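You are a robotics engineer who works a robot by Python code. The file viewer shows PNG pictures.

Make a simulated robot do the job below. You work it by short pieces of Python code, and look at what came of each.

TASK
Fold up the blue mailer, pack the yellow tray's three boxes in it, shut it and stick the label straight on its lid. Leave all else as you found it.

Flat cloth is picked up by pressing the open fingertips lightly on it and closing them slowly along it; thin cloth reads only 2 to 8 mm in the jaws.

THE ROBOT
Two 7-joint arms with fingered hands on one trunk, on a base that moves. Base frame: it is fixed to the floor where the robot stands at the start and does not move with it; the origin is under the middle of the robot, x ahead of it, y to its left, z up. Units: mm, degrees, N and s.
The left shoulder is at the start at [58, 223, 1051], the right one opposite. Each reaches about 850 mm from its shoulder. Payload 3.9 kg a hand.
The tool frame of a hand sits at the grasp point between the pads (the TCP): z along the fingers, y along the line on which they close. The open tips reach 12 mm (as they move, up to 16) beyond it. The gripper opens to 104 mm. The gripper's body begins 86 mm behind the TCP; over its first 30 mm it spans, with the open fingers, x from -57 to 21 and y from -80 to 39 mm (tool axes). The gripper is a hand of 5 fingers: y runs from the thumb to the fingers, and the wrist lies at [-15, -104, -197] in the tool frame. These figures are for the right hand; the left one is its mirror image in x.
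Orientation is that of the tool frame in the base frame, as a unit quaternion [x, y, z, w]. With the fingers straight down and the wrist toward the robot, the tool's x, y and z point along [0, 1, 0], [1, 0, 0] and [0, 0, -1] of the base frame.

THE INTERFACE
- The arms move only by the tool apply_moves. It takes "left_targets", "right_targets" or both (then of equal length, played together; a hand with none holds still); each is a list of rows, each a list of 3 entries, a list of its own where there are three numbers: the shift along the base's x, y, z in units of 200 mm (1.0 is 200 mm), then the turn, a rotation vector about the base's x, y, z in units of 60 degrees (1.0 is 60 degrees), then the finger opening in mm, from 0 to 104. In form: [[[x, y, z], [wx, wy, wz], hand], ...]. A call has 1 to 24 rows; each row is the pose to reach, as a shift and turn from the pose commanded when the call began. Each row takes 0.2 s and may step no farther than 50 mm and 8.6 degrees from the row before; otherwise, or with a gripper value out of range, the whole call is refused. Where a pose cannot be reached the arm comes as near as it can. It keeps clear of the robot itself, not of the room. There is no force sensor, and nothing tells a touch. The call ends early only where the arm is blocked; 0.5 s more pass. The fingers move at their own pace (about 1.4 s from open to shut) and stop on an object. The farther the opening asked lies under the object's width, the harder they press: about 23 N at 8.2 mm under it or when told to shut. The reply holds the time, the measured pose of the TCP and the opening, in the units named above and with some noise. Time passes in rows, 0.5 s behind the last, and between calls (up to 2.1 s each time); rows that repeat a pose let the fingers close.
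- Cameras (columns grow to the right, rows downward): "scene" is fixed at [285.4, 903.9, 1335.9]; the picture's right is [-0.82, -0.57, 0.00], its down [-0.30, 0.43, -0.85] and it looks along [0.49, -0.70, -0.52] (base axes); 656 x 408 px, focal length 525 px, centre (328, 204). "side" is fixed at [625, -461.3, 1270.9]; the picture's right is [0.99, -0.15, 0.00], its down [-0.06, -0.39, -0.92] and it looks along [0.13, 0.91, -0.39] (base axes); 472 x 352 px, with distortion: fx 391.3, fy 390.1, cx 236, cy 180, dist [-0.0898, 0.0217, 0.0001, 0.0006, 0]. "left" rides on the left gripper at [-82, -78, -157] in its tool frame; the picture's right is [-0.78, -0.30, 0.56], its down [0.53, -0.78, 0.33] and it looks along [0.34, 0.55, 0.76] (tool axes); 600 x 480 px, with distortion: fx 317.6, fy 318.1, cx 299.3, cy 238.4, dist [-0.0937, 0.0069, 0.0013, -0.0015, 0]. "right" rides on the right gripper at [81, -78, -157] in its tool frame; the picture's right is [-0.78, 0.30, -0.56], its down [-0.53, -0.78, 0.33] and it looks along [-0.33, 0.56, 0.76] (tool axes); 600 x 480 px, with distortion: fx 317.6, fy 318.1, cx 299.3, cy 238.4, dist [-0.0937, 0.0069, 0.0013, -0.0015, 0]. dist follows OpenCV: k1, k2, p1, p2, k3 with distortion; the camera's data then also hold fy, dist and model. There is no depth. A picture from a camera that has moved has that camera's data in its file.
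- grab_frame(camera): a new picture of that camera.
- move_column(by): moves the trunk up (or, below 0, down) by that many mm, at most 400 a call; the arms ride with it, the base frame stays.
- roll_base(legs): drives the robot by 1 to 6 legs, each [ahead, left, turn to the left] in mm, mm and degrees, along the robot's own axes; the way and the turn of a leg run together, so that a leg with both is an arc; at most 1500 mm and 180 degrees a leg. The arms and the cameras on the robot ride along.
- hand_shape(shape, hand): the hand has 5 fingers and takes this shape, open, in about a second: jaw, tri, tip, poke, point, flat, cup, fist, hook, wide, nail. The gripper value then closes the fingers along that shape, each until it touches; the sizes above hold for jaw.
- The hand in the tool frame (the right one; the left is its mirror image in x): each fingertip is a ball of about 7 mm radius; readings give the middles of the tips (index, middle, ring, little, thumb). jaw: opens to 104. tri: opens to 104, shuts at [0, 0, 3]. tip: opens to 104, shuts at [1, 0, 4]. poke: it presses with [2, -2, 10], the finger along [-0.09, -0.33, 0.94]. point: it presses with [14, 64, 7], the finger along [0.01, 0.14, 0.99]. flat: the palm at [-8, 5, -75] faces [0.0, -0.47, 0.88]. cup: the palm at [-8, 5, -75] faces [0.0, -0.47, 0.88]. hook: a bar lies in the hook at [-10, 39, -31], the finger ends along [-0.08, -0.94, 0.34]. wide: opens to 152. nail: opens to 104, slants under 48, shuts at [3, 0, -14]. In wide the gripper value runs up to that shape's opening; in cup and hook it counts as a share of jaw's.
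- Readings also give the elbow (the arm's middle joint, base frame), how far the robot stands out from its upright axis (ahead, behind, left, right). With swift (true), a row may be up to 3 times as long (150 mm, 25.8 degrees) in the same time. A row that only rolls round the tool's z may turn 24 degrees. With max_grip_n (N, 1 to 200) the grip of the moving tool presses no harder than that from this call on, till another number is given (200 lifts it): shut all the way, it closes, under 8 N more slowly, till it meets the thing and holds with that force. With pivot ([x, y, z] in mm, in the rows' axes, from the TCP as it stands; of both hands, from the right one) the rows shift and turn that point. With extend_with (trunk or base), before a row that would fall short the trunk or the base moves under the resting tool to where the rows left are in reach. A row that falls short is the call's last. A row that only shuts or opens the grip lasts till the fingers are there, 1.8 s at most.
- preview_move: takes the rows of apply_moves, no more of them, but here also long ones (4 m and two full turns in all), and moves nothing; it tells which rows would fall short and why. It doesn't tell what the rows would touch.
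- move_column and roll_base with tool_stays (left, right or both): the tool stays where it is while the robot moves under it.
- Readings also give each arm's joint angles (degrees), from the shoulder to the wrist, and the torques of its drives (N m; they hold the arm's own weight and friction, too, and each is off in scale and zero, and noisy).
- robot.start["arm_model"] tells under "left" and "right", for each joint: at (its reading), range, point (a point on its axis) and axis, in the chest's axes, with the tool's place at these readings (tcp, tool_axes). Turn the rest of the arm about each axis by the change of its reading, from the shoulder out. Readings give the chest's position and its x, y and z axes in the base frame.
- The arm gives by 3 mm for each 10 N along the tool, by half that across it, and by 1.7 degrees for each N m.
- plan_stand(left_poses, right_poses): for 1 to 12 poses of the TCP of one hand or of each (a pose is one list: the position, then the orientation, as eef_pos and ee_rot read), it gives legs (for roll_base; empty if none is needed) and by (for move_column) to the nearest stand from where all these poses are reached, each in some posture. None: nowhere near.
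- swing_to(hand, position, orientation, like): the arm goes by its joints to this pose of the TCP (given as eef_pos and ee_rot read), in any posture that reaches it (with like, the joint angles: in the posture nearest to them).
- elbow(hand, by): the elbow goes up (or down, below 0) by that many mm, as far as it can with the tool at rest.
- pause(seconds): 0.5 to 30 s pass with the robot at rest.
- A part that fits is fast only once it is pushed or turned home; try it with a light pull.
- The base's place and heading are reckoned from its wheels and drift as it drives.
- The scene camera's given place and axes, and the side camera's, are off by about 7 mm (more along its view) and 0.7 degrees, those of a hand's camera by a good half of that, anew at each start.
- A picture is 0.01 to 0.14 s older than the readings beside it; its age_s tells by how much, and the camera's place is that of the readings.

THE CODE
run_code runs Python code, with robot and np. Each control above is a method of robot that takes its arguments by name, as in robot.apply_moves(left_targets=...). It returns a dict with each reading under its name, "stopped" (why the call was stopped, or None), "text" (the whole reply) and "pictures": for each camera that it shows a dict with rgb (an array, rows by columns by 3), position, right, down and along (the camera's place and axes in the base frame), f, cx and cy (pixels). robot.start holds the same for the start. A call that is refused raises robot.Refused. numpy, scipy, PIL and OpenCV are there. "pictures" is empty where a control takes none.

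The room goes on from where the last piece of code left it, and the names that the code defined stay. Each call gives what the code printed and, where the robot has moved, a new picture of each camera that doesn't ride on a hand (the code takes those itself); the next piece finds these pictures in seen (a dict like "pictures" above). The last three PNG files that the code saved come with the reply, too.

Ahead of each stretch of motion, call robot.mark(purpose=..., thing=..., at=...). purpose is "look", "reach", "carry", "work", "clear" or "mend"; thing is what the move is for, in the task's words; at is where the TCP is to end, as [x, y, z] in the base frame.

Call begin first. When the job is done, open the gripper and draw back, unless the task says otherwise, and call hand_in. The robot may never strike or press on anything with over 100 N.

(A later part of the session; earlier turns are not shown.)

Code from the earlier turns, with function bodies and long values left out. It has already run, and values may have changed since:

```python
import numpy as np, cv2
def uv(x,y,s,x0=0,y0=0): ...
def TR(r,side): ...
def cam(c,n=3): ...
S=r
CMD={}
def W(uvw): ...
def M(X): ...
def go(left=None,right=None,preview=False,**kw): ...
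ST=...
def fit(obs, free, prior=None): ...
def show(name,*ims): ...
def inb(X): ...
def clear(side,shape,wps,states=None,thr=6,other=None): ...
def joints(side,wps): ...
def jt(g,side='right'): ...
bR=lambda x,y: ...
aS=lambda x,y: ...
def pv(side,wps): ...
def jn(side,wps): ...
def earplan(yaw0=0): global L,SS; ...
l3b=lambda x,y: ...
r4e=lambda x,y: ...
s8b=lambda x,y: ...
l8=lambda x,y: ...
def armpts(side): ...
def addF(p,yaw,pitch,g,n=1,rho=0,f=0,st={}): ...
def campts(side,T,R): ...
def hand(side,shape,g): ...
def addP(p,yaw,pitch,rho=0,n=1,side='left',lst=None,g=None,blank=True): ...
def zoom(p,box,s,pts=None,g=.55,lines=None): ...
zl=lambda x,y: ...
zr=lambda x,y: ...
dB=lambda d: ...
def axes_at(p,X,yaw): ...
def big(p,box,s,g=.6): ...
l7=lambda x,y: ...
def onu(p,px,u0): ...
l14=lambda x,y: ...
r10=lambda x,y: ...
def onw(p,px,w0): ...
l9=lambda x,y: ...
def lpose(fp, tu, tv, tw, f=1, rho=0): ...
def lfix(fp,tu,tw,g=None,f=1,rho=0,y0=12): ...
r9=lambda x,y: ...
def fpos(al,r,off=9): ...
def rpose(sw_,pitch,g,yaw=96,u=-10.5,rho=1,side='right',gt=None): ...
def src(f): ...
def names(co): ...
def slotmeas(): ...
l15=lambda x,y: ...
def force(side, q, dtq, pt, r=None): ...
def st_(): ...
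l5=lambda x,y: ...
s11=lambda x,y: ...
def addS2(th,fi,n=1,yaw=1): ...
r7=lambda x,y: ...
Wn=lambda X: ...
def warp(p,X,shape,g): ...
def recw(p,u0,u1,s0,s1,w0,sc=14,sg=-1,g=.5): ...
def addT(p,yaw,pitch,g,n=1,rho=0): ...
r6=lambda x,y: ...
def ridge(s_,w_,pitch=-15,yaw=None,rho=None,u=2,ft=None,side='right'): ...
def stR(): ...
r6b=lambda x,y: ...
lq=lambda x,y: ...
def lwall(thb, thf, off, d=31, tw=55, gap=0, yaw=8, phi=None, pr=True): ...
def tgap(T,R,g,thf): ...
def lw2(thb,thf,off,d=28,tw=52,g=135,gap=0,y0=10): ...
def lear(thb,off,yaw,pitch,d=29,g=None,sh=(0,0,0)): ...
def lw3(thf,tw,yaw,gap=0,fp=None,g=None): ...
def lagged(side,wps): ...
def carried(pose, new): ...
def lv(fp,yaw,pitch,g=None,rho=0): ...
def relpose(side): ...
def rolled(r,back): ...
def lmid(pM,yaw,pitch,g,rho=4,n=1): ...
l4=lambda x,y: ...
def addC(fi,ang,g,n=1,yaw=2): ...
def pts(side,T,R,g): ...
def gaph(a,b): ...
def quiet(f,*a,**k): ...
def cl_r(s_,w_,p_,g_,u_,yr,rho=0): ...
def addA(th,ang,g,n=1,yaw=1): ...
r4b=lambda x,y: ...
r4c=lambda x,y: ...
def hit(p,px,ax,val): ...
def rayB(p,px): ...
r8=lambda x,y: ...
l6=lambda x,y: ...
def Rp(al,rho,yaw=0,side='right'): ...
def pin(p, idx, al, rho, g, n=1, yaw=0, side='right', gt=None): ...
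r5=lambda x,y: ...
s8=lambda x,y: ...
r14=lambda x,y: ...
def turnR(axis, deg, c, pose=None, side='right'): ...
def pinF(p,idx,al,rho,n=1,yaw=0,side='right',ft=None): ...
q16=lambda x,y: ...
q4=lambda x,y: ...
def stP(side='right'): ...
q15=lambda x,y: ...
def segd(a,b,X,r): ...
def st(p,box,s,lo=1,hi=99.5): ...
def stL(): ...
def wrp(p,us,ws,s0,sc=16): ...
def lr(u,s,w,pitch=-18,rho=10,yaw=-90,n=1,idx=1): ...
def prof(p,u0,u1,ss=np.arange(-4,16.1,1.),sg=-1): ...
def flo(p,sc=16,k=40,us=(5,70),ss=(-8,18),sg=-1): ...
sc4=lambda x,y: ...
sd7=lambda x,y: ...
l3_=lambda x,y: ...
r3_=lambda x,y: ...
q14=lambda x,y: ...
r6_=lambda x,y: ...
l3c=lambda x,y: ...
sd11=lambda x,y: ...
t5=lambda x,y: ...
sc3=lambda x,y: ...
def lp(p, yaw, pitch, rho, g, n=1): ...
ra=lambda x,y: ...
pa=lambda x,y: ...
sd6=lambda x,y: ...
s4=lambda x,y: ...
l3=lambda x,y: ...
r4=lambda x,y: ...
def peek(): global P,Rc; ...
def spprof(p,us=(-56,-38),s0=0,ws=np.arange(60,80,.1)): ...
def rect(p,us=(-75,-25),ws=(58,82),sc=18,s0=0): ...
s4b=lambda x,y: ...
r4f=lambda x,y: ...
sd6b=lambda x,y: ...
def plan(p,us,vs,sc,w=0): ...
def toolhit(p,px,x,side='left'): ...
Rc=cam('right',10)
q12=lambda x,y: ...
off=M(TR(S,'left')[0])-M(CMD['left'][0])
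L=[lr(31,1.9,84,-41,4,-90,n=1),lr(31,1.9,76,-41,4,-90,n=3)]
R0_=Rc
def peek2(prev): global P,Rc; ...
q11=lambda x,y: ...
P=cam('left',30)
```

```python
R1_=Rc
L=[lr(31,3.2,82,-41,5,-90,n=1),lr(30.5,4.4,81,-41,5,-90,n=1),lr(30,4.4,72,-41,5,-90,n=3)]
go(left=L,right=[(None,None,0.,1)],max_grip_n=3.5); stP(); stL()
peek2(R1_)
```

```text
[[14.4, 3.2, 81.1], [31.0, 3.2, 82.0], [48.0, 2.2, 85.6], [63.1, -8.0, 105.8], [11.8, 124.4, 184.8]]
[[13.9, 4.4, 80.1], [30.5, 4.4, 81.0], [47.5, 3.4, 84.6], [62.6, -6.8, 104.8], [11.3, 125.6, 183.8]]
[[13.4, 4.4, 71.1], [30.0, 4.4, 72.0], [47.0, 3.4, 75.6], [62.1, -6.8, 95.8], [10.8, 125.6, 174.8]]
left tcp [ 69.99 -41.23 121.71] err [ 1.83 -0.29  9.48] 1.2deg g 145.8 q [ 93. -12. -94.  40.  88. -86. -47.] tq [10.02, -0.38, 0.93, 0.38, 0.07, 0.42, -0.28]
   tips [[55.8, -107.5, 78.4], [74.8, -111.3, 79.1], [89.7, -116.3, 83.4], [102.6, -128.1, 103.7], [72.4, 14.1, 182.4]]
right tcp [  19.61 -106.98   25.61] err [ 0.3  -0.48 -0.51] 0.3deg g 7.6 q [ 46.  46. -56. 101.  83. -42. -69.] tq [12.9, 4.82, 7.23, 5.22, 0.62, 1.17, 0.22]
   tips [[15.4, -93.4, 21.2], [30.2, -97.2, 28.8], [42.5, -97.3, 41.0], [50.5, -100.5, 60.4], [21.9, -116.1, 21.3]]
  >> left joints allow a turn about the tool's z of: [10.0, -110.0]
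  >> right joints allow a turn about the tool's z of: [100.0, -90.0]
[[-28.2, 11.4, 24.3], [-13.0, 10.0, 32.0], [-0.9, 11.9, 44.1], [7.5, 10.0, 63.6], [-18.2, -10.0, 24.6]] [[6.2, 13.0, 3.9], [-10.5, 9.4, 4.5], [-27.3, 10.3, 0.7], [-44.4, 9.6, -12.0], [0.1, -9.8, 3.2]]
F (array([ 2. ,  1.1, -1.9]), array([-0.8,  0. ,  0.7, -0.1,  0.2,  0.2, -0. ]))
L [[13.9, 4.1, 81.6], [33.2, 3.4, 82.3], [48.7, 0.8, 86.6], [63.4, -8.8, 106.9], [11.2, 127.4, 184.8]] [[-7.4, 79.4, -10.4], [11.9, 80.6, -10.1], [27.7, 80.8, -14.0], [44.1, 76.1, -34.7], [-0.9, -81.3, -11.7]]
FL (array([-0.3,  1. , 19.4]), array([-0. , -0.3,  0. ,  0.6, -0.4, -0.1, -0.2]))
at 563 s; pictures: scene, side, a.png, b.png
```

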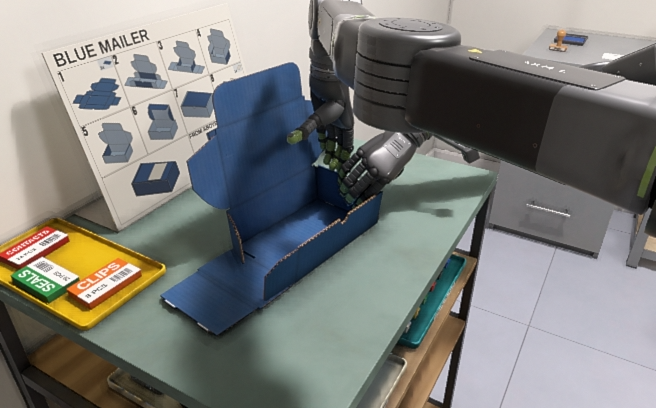

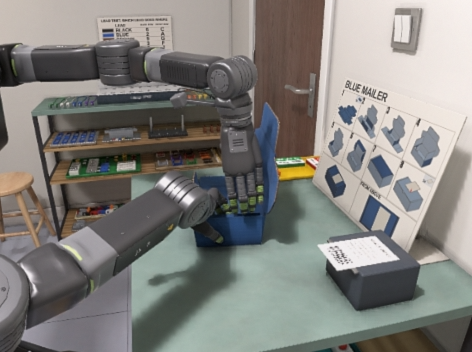

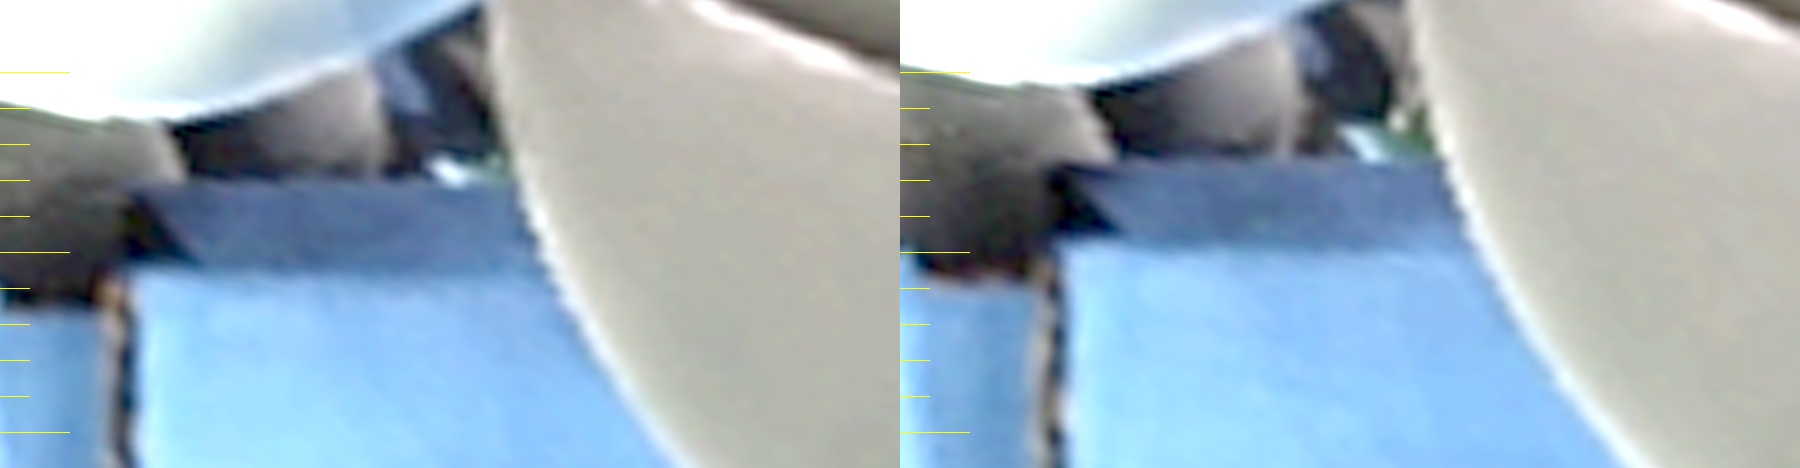

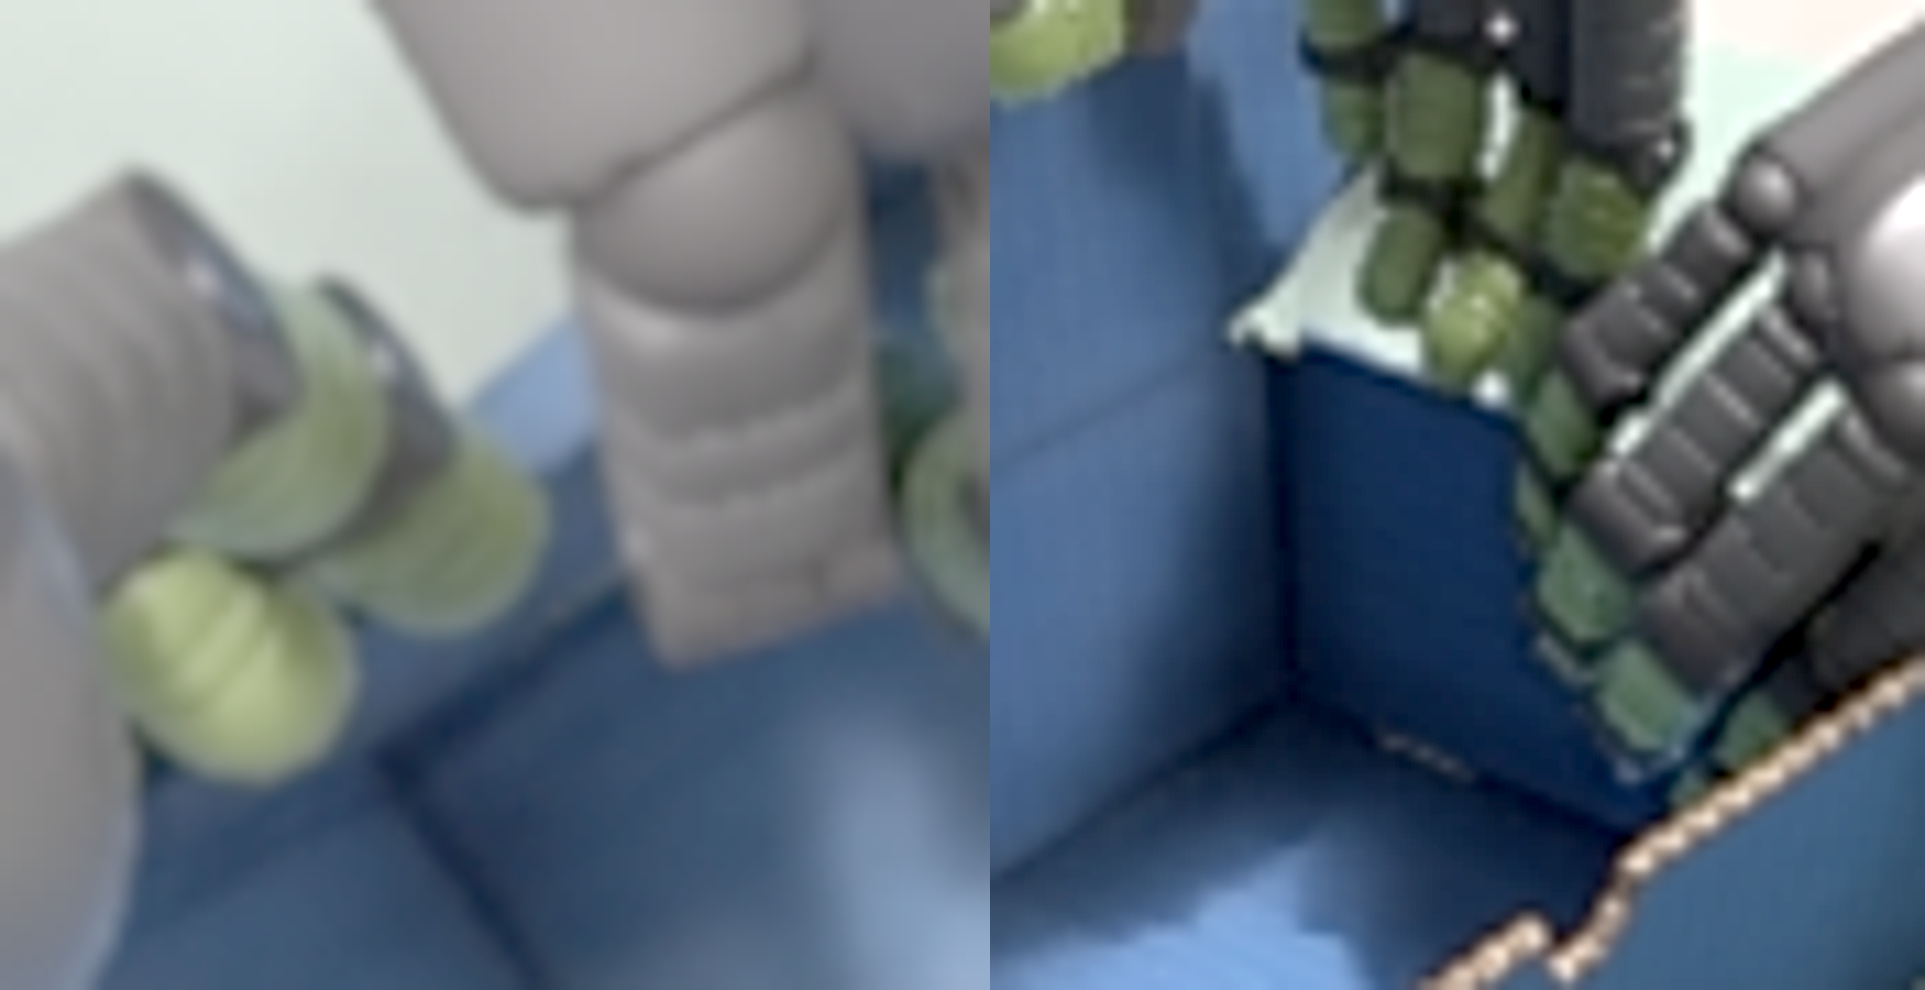

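```python
R2_=Rc
L=[(M(CMD['left'][0])+dB([0,0,-8]),None,None,4)]
go(left=L); stP(); stL()
peek2(R2_)
```

```text
left tcp [ 68.56 -45.02 115.61] err [ 0.4  -4.08 11.38] 2.5deg g 146.9 q [ 92. -11. -94.  40.  88. -85. -47.] tq [6.74, -0.11, -1.22, -0.1, -0.13, -0.26, -0.21]
   tips [[54.8, -114.3, 74.8], [72.8, -112.9, 79.1], [88.8, -120.8, 79.1], [101.7, -132.1, 99.7], [70.5, 11.6, 175.1]]
right tcp [  18.54 -106.59   25.51] err [-0.77 -0.09 -0.61] 0.3deg g 7.4 q [ 46.  46. -56. 101.  83. -42. -69.] tq [13.87, 5.67, 5.81, 6.23, 0.4, 0.83, 0.19]
   tips [[15.8, -94.3, 21.5], [29.1, -96.8, 28.7], [41.4, -96.9, 40.9], [48.5, -100.8, 59.5], [21.3, -116.7, 21.5]]
  >> left joints allow a turn about the tool's z of: [10.0, -110.0]
[[-27.7, 10.6, 24.6], [-14.2, 10.2, 31.9], [-2.0, 12.1, 44.0], [5.6, 9.5, 62.6], [-18.7, -10.7, 24.8]] [[4.7, 11.7, 4.1], [-10.5, 9.4, 4.5], [-27.3, 10.3, 0.7], [-43.2, 8.9, -11.9], [-0.5, -10.8, 3.0]]
F (array([ 4.9,  2.9, -3.3]), array([ 0.3,  0.2, -0.7,  0.4, -0.2,  0.1, -0.1]))
L [[14.0, -2.8, 78.0], [31.5, 1.5, 82.3], [48.5, -3.9, 82.3], [63.1, -12.9, 102.9], [9.7, 124.7, 177.5]] [[-7.1, 80.3, -12.4], [10.8, 75.5, -11.9], [27.7, 80.8, -14.0], [44.1, 76.1, -34.7], [-0.9, -81.3, -11.7]]
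FL (array([ 0.3, -0.7, 25.4]), array([ 0.1, -0.8, -0.3,  0.3, -0.5, -0.1, -0.1]))
at 564 s; pictures: scene, side, a.png, b.png
```

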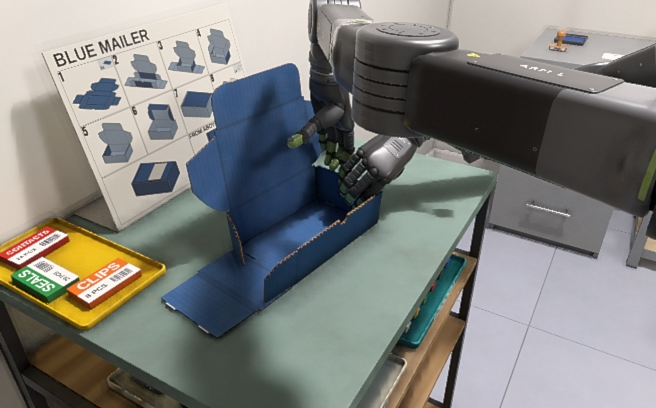

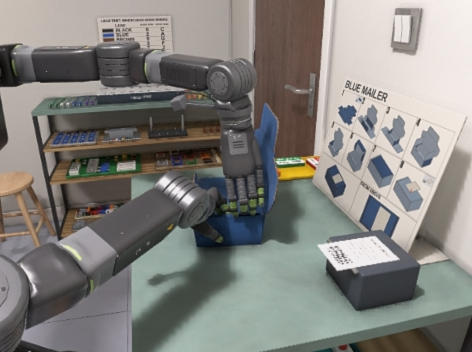

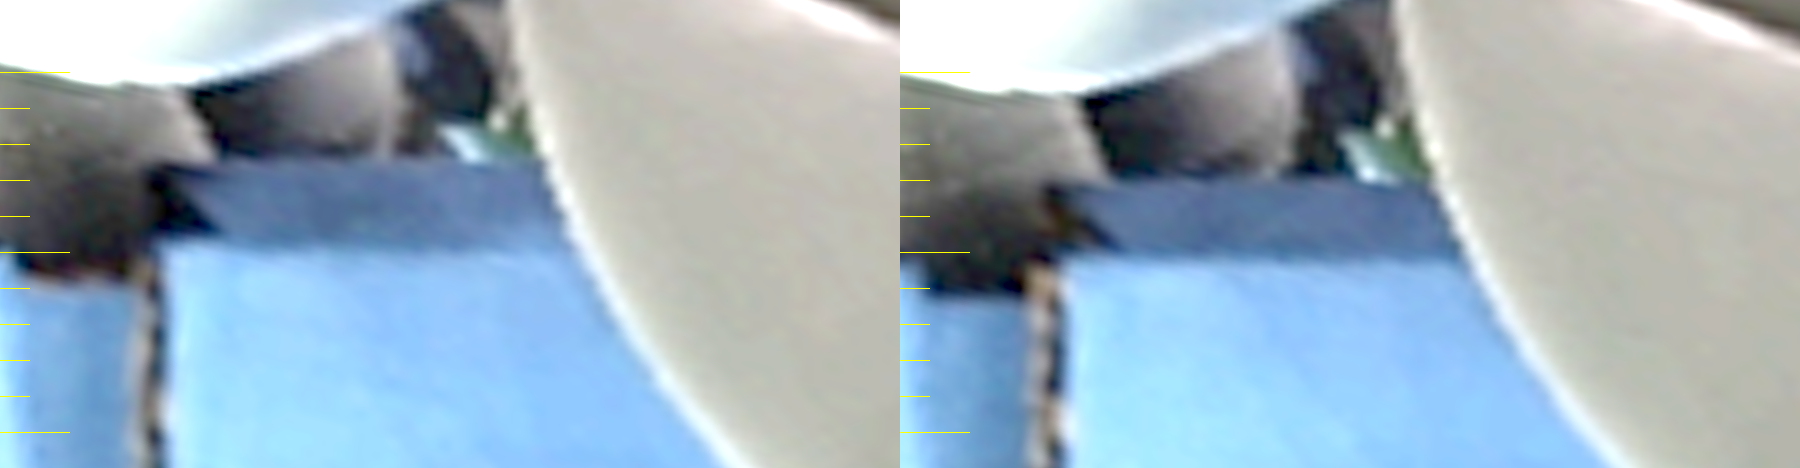

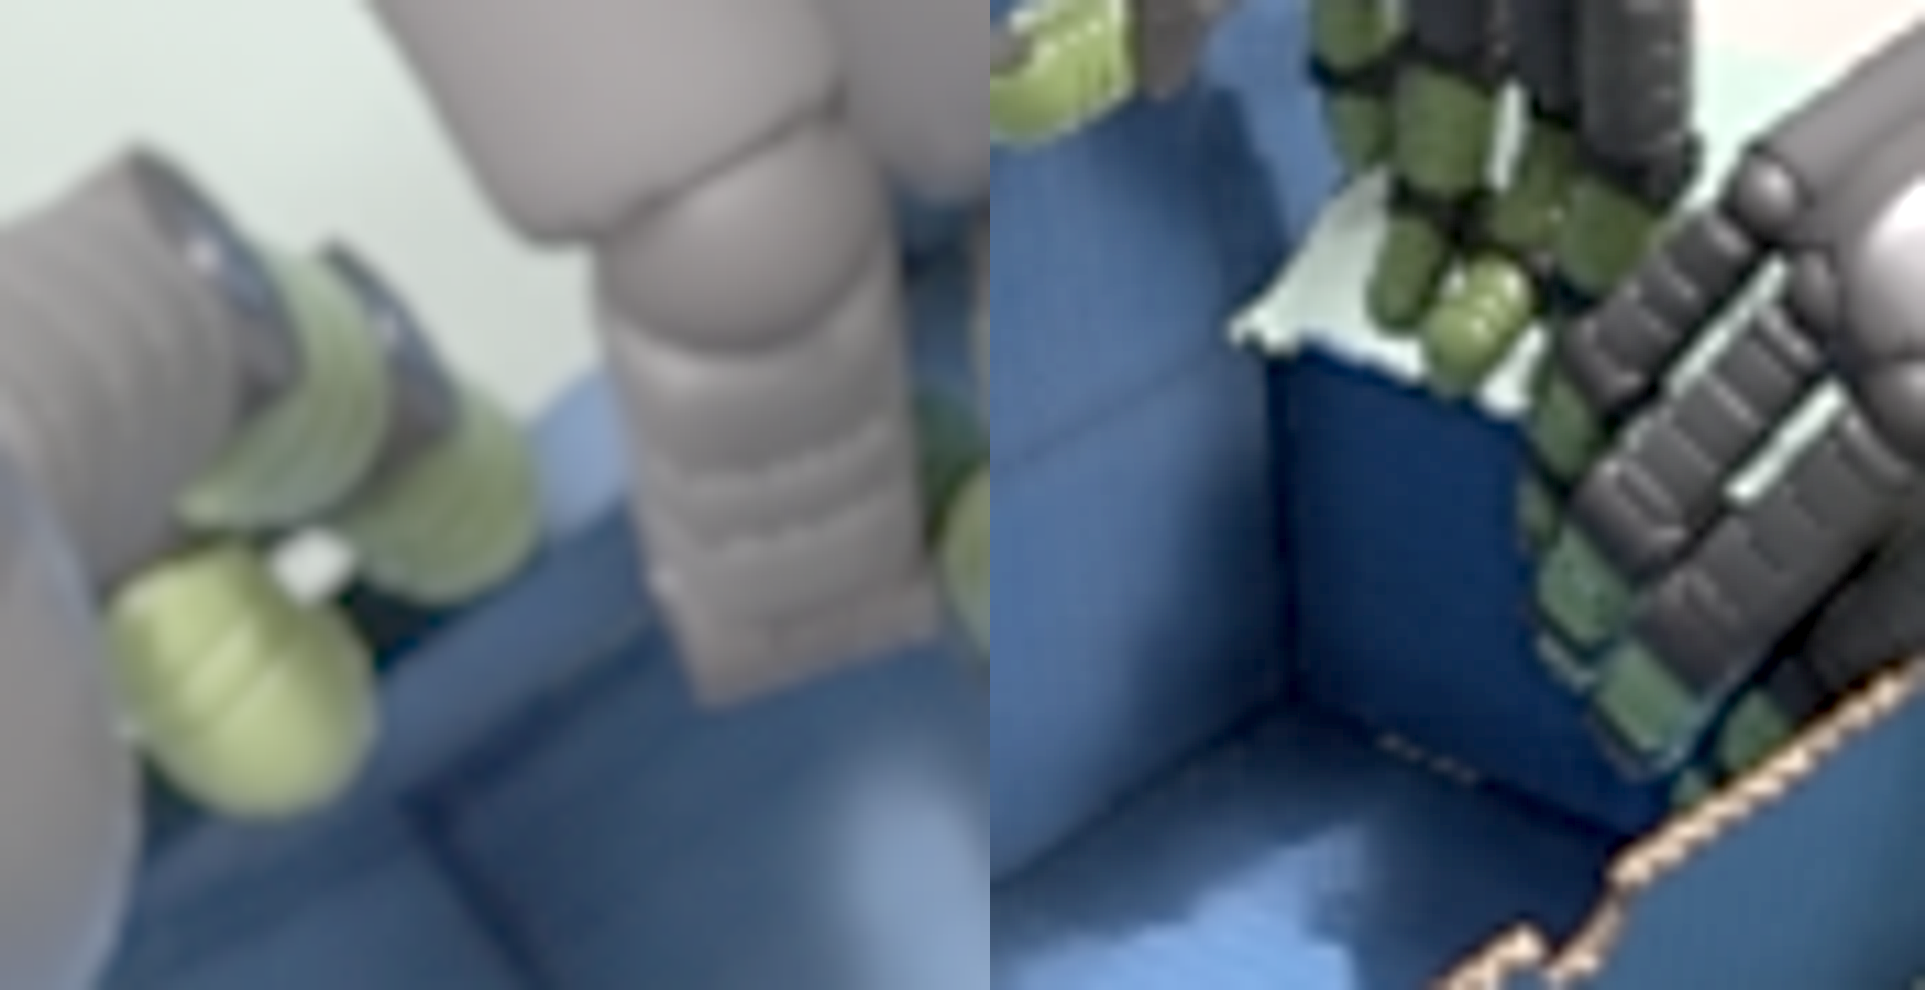

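```python
FL0=jt(2,'left')
def lt_(u,s,w,pitch=-25,rho=5,yaw=-90,n=1,g=2.):
    return lr(u,s,w,pitch,rho,yaw,n,idx=4)[:2]+(g,n)
T=M(CMD['left'][0])
L=[(T+dB([0,-2,27]),None,140.,2),lt_(19,3.6,93,n=8,g=2.),(None,None,2.,1)]
XR,rR=armpts('right'); cR_,crr=campts('right',M(TR(S,'right')[0]),TR(S,'right')[1]); XR=np.vstack([XR,cR_]); rR=np.r_[rR,crr]
clear('left','jaw',L,None,thr=10,other=(XR,rR)); joints('left',L)
```

```text
[[13.7, -11.4, 84.5], [30.7, -11.4, 86.0], [46.3, -14.0, 90.6], [60.4, -20.8, 102.1], [19.0, 3.6, 93.0]]
0 wp 0 {'earRB': (-1.3, 'm2'), 'outR': (-4.2, 'm2'), 'spR': (-7.7, 'r2'), 'inR': (-5.8, 'm2'), 'dustR': (10.0, 'l2'), 'hand': (-2.5, 'i2')}
1 wp 0 {'earRB': (9.9, 'm2'), 'outR': (5.2, 'i2'), 'spR': (-0.5, 'i2'), 'inR': (0.6, 'i2'), 'hand': (3.9, 'i2')}
2 wp 1 {'spR': (5.2, 'i2'), 'inR': (6.2, 'i2'), 'hand': (7.3, 'i2')}
3 wp 1 {'outR': (7.8, 'i2'), 'spR': (3.4, 'i2'), 'inR': (4.6, 'i2'), 'hand': (6.9, 'i2')}
4 wp 1 {'outR': (7.7, 'i2'), 'spR': (3.9, 'i2'), 'inR': (5.2, 'i2'), 'hand': (7.6, 'i2')}
5 wp 1 {'outR': (8.5, 'i2'), 'spR': (6.2, 'i2'), 'inR': (7.8, 'i2'), 'hand': (9.7, 'i2')}
6 wp 1 {'outR': (9.4, 'i2'), 'spR': (8.2, 'i2')}
7 wp 1 {'spR': (9.5, 'i2')}
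8 wp 1 {}
9 wp 1 {}
10 wp 2 {}
0 [90, -13, -88, 38, 81, -89, -48] 0.0 [-151.  130.  338.]
1 [92, -13, -88, 38, 82, -90, -48] 0.0 [-151.  129.  346.]
2 [91, -13, -87, 37, 82, -88, -48] 0.0 [-152.  127.  342.]
3 [90, -14, -86, 36, 82, -87, -49] 0.0 [-152.  124.  338.]
4 [90, -14, -85, 36, 82, -86, -49] 0.0 [-154.  121.  334.]
5 [89, -15, -84, 35, 82, -85, -50] 0.0 [-155.  118.  330.]
6 [88, -16, -83, 34, 82, -83, -50] 0.0 [-156.  115.  326.]
7 [87, -16, -82, 33, 83, -82, -51] 0.0 [-157.  112.  322.]
8 [86, -17, -81, 32, 83, -80, -51] 0.0 [-159.  108.  318.]
9 [85, -18, -80, 31, 83, -79, -52] 0.0 [-161.  105.  315.]
10 [85, -18, -80, 31, 83, -79, -52] 0.0 [-161.  105.  315.]
at 564 s; pictures: none, as the robot has not moved
```

```python
L=[(T+dB([0,0,30]),None,140.,2),lt_(19,3.6,93,rho=6,n=8,g=2.),(None,None,2.,1)]
robot.mark(purpose='reach',thing='blue mailer right side wall (its top, with the thumb)',at=[float(x) for x in W(L[1][0])])
go(left=L,max_grip_n=200); tqL=np.array(S['left_joint torques']); stP(); stL()
Sc=cam('scene',8); P=cam('left',10); Rc=cam('right',10); Sd=cam('side',8)
show('a.png',big(Sd,(150,70,300,260),6,g=.6),big(Sc,(155,55,405,355),4,g=.7))
show('b.png',big(P,(200,130,600,480),4,g=.45))
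show('l.png',big(Rc,(210,70,460,400),4,g=.4))
```

```text
[[13.9, -11.4, 84.4], [30.8, -11.4, 86.2], [46.4, -14.0, 91.1], [60.2, -20.8, 102.8], [19.0, 3.6, 93.0]]
left tcp [  59.95 -117.55   89.61] err [0.56 0.64 0.88] 1.0deg g 25.1 q [ 88. -16. -87.  34.  88. -77. -50.] tq [20.38, -1.11, 4.44, 0.45, 0.29, 0.43, -0.18]
   tips [[53.3, -126.3, 79.7], [69.4, -133.0, 79.7], [85.5, -131.8, 85.4], [97.2, -146.2, 96.2], [63.7, -91.0, 98.7]]
right tcp [  20.8  -105.98   24.81] err [ 1.49  0.52 -1.31] 0.2deg g 6.3 q [ 46.  46. -56. 101.  82. -42. -68.] tq [12.56, 4.41, 6.19, 4.37, 0.3, 0.99, 0.06]
   tips [[18.0, -93.7, 20.7], [31.3, -96.1, 28.0], [43.6, -96.1, 40.1], [51.8, -100.1, 60.0], [24.6, -116.4, 21.3]]
  >> left joints allow a turn about the tool's z of: [0.0, -100.0]
[[-25.6, 11.5, 23.9], [-12.0, 11.2, 31.1], [0.1, 13.2, 43.2], [8.7, 10.7, 63.1], [-15.5, -9.9, 24.6]] [[4.7, 11.7, 4.1], [-10.5, 9.4, 4.5], [-27.3, 10.3, 0.7], [-44.7, 8.9, -12.5], [-1.6, -11.1, 3.1]]
F (array([-0.4, -0.3,  1.3]), array([-0.4, -0.1,  0.4, -0.1,  0.1,  0. , -0.1]))
L [[14.4, -14.8, 83.0], [31.4, -19.0, 83.0], [47.1, -15.1, 88.7], [60.9, -27.5, 99.5], [19.1, 21.8, 101.8]] [[-6.1, 12.8, 4.1], [10.8, 17.2, 4.0], [27.0, 11.9, 2.0], [41.9, 18.9, -11.7], [0.3, -28.1, 3.5]]
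FL (array([0., 0., 0.]), array([0., 0., 0., 0., 0., 0., 0.]))
at 568 s; pictures: scene, side, a.png, b.png, l.png
```

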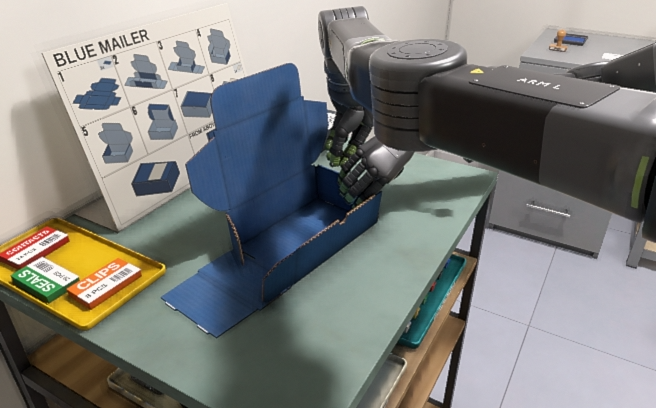

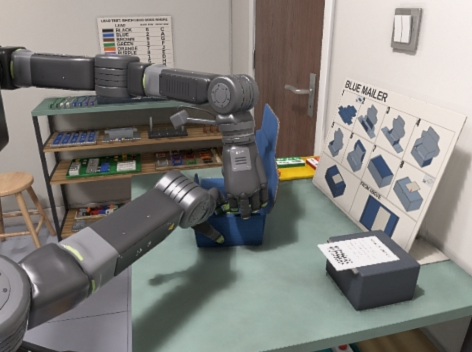

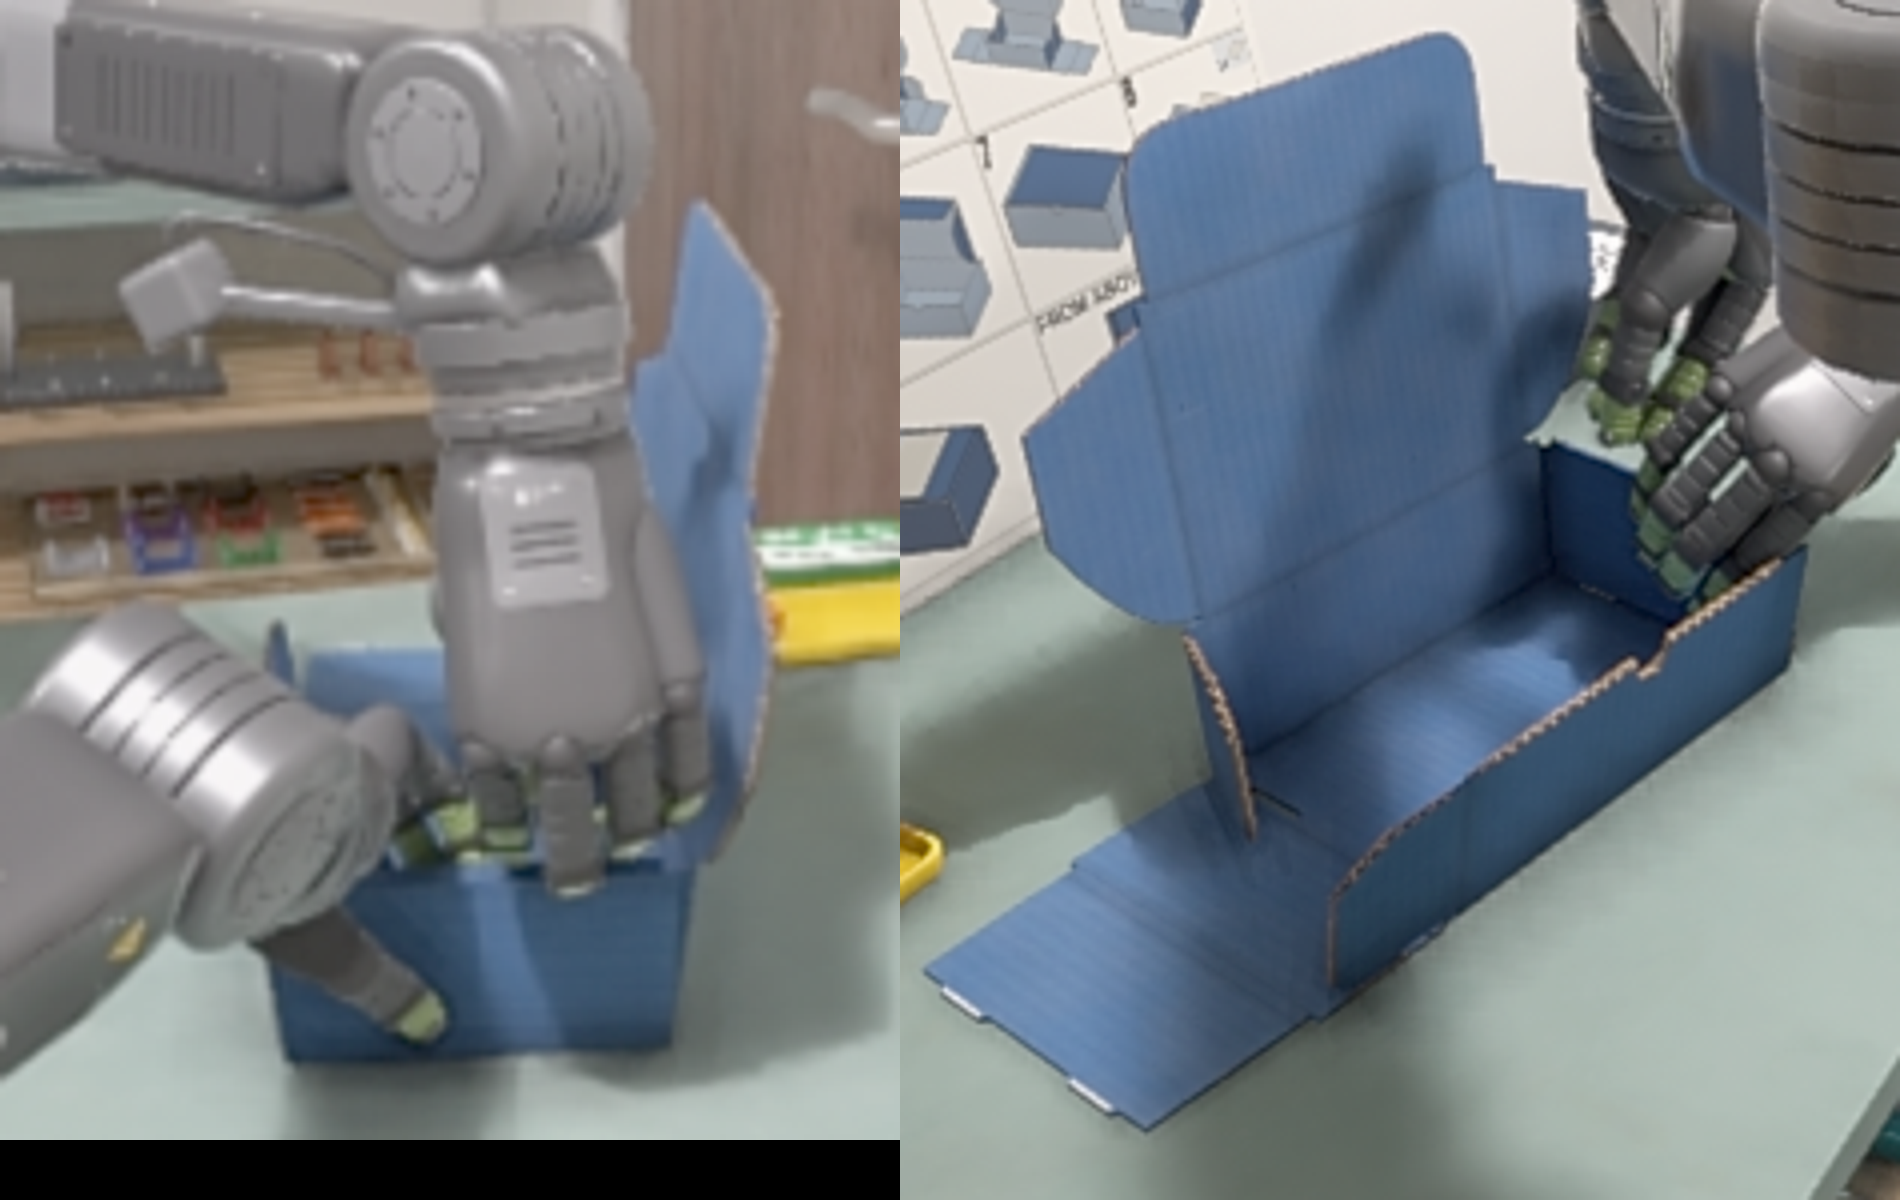

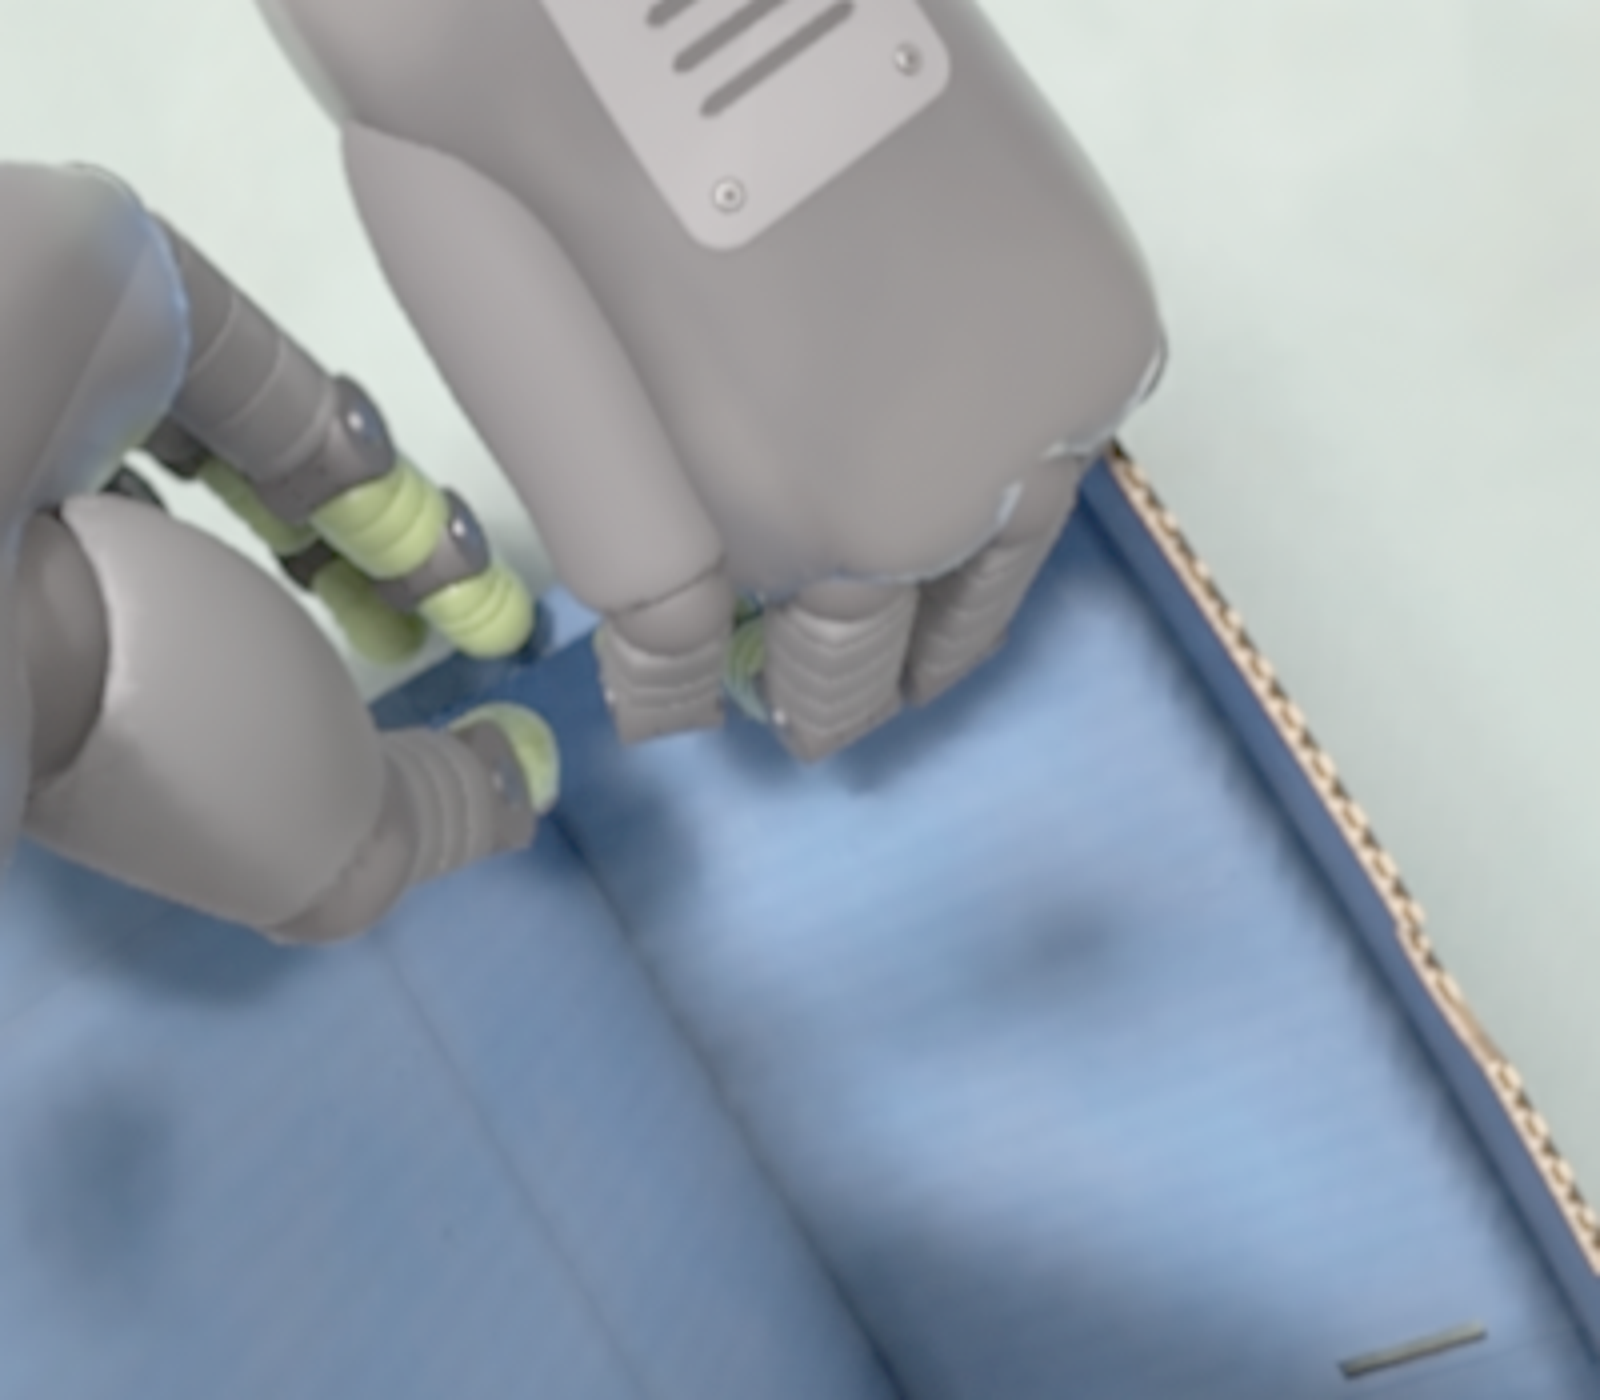

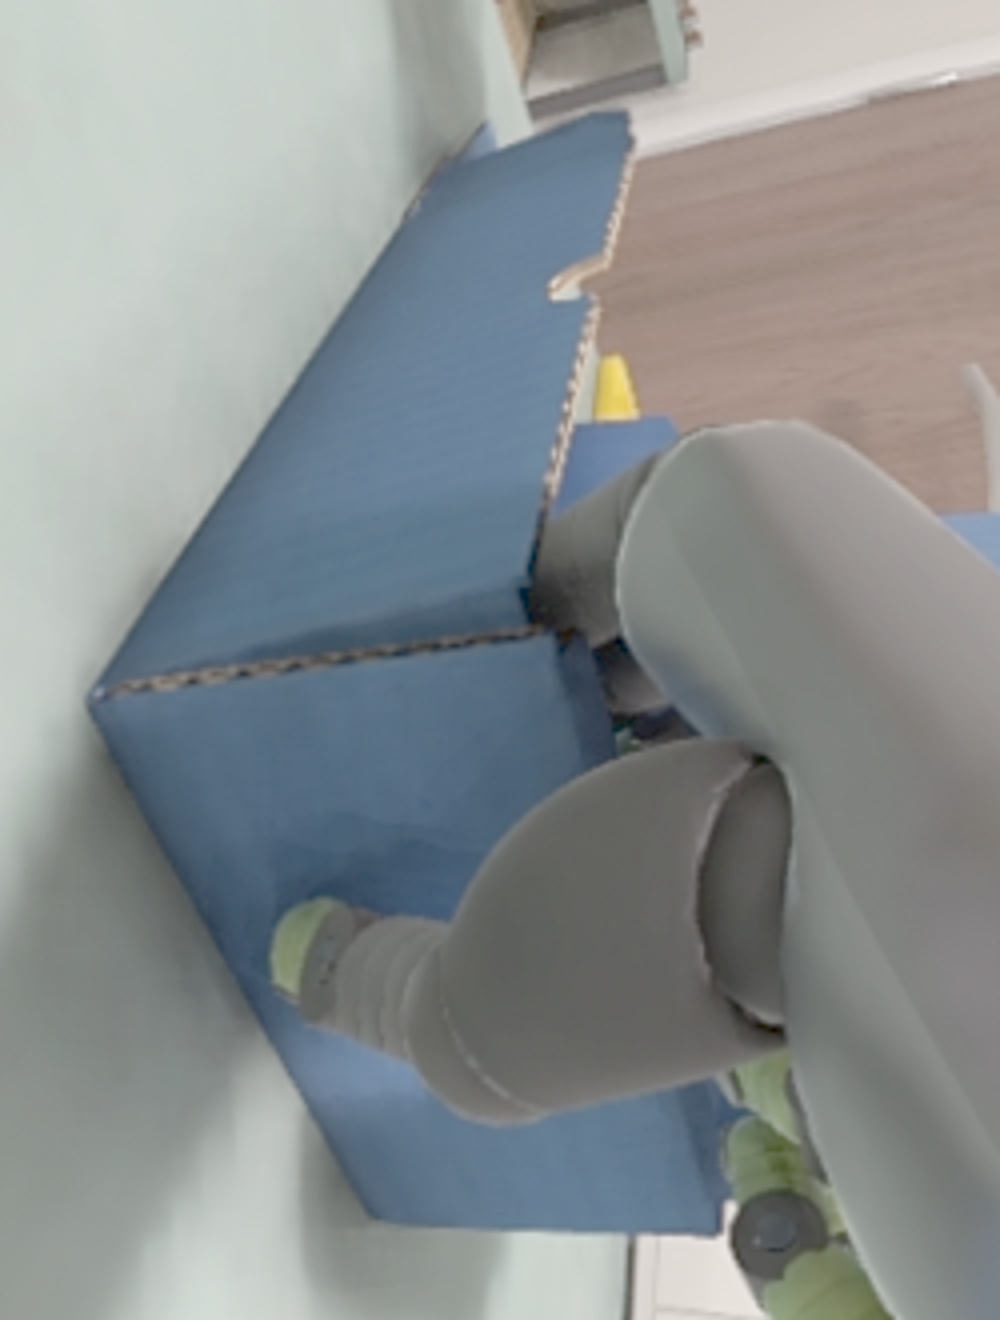

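```python
r=robot.grab_frame(camera='left'); print([k for k in r]); print(r['text'][:400])
P=cam('left',10); Sc=cam('scene',8)
show('b.png',big(P,(270,240,380,350),9,g=.45),st(Sc,(290,125,375,225),10))
```

```text
['stopped', 'text', 'taken', 'pictures']
taken
at 568 s; pictures: b.png
```

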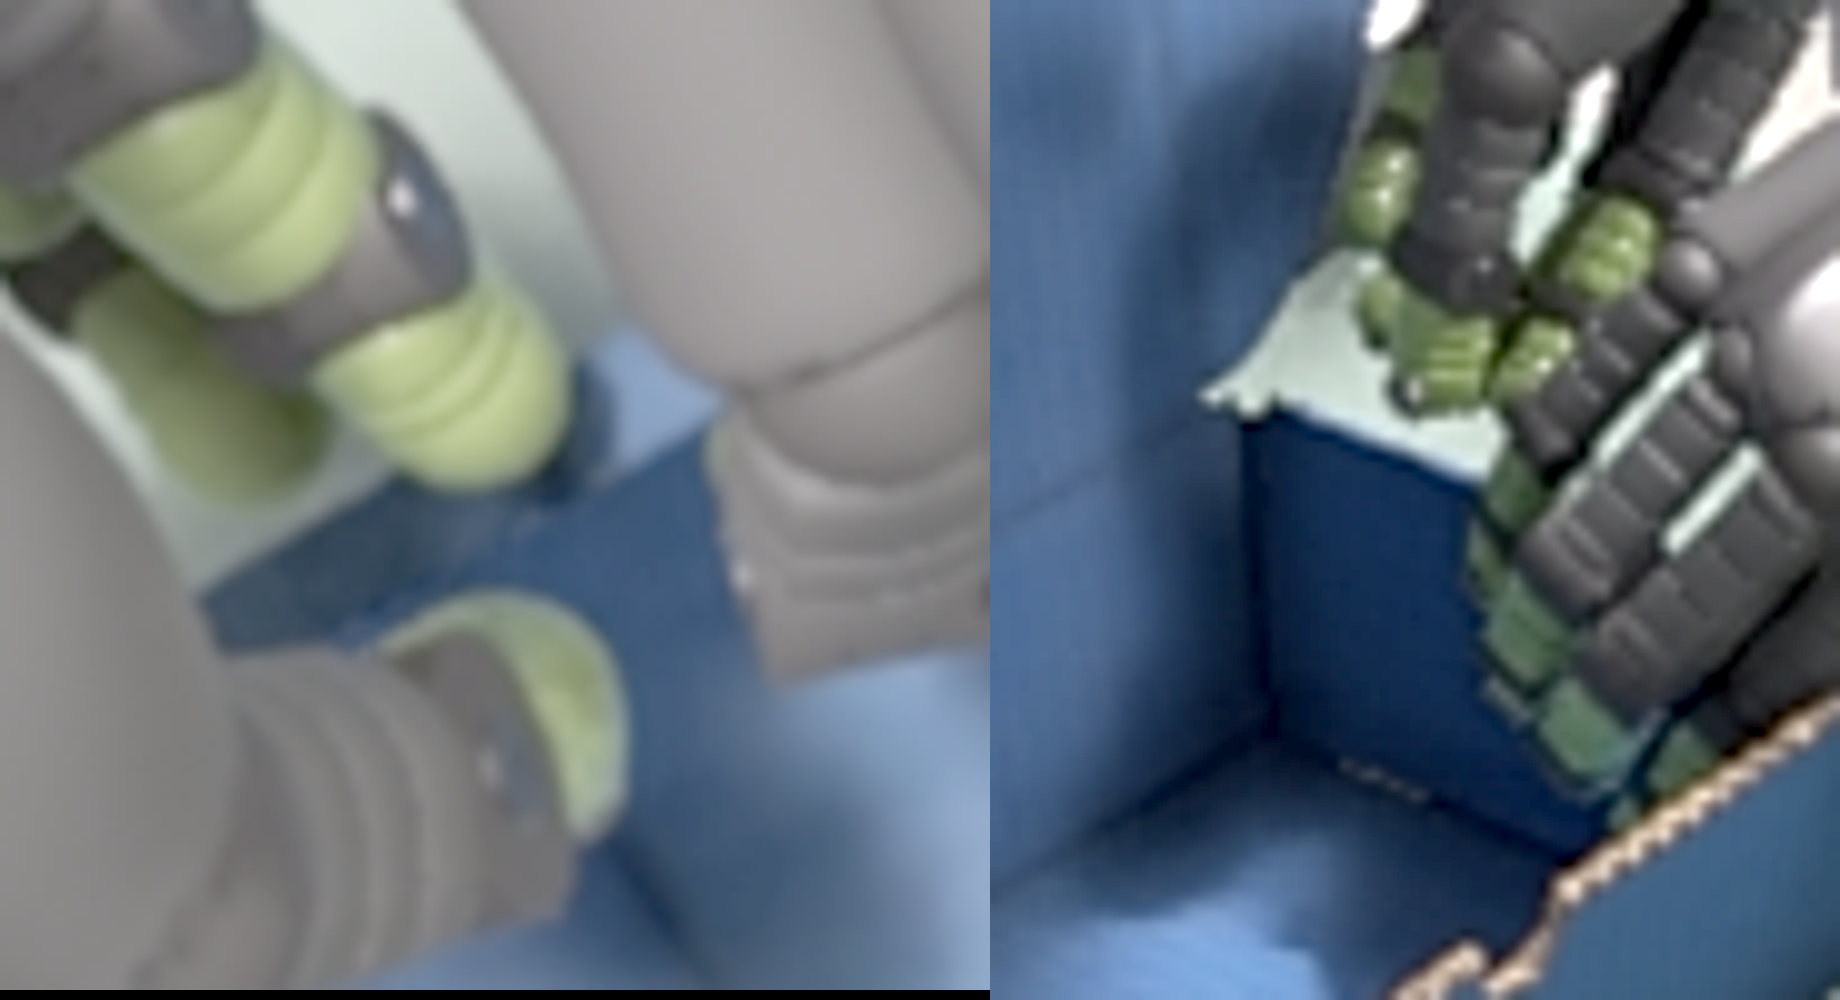

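```python
l4g=lambda x,y:np.array(uv(x,y,4,200,130)); q9=lambda x,y:np.array(uv(x,y,9,270,240))
obs=[(Sc,s4b(922,972),'inL',(60,248,-1)),(Sc,s4b(1146,1131),'inL',(-60,248,-1)),(Sc,s4b(1022,437),'dustL',(236,155.3)),(Sc,s4b(1333,898),'earLF',(-116.5,166.7)),(Sc,s4b(1333,990),'earLF',(-72,166.7)),(Sc,s4b(1665,635),'front',(-134,-11,-1)),
(Sc,s4b(1254,841),'earLB',(71,166.7)),(Sc,s4b(1790,665),'outR',(-68,-107,-2)),(Sc,s4b(1586,190),'dustR',(236,-155.3)),
(P,l4g(1339,1363),'base',(-21.2,98.8)),(P,l4g(1488,1335),'base',(-48.8,103.3)),
(Rc,r4f(89,696),'outR',(-68,-107,-2)),(Rc,r4f(372,1218),'outR',(68,-107,-2)),(Rc,r4f(598,297),'front',(-134,-11,-1)),(Rc,r4f(718,1234),'outR',(68,-176.5,-2)),(Rc,r4f(548,632),'outR',(-68,-176.5,-2)),(Sd,sd6b(288,1063),'outR',(-68,-107,-2)),(Sd,sd6b(671,1046),'outR',(68,-107,-2))]
fit(obs,['u','v','w','roll','yaw','front','back','earLF','earLB','outR']); yB=ST['yaw']; stP(); stL()
for nm,px,w_ in (('inner',(715,412),71.5),('inner',(600,478),71.5),('inner',(340,635),71.5),('outer',(200,597),68.5),('outer',(400,472),68.5),('outer',(620,320),68.5),('index',(470,400),82),('middle',(250,425),82)):
    X=hit(P,q9(*px),2,w_); print(nm,round(X[0],1),round(107+X[1],1))
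print(inb(M(P['position'])))
```

```text
{'u': 61.7, 'v': -4.8, 'w': -0.4, 'roll': 0.0, 'yaw': -9.7, 'front': 85.0, 'back': 84.3, 'earLF': 3.0, 'earLB': 64.8, 'outR': 90.6} res [[0.2, -0.8], [-0.9, -1.0], [-0.6, 0.6], [-0.5, 0.3], [-0.3, 0.7], [1.0, 1.6], [0.3, 1.1], [0.5, 0.7], [-0.1, 0.4], [0.8, 0.3], [1.6, 1.3], [-1.7, 0.6], [0.4, 2.2], [-3.1, 1.4], [1.3, 0.4], [1.3, -0.1], [-1.2, -0.2], [0.5, 0.1]]
[[-28.2, 12.1, 22.2], [-14.6, 11.9, 29.4], [-2.5, 14.0, 41.5], [6.2, 11.5, 61.4], [-17.8, -9.2, 22.7]] [[4.7, 11.7, 4.1], [-10.5, 9.4, 4.5], [-27.3, 10.3, 0.7], [-44.7, 8.9, -12.5], [-1.6, -11.1, 3.1]]
F (array([-0.4, -0.3,  1.3]), array([-0.4, -0.1,  0.4, -0.1,  0.1,  0. , -0.1]))
L [[12.1, -14.2, 81.2], [29.1, -18.1, 81.1], [44.8, -14.1, 86.8], [58.7, -26.4, 97.6], [16.5, 22.4, 100.2]] [[-6.1, 12.8, 4.1], [10.8, 17.2, 4.0], [27.0, 11.9, 2.0], [41.9, 18.9, -11.7], [0.3, -28.1, 3.5]]
FL (array([0., 0., 0.]), array([0., 0., 0., 0., 0., 0., 0.]))
inner 3.8 3.7
inner 14.1 3.7
inner 39.2 4.2
outer 50.3 -3.6
outer 29.4 -3.9
outer 7.7 -5.1
index 14.5 -5.7
middle 30.6 -12.3
[[ -73.89 -111.39  259.33]]
at 568 s; pictures: none, as the robot has not moved
```

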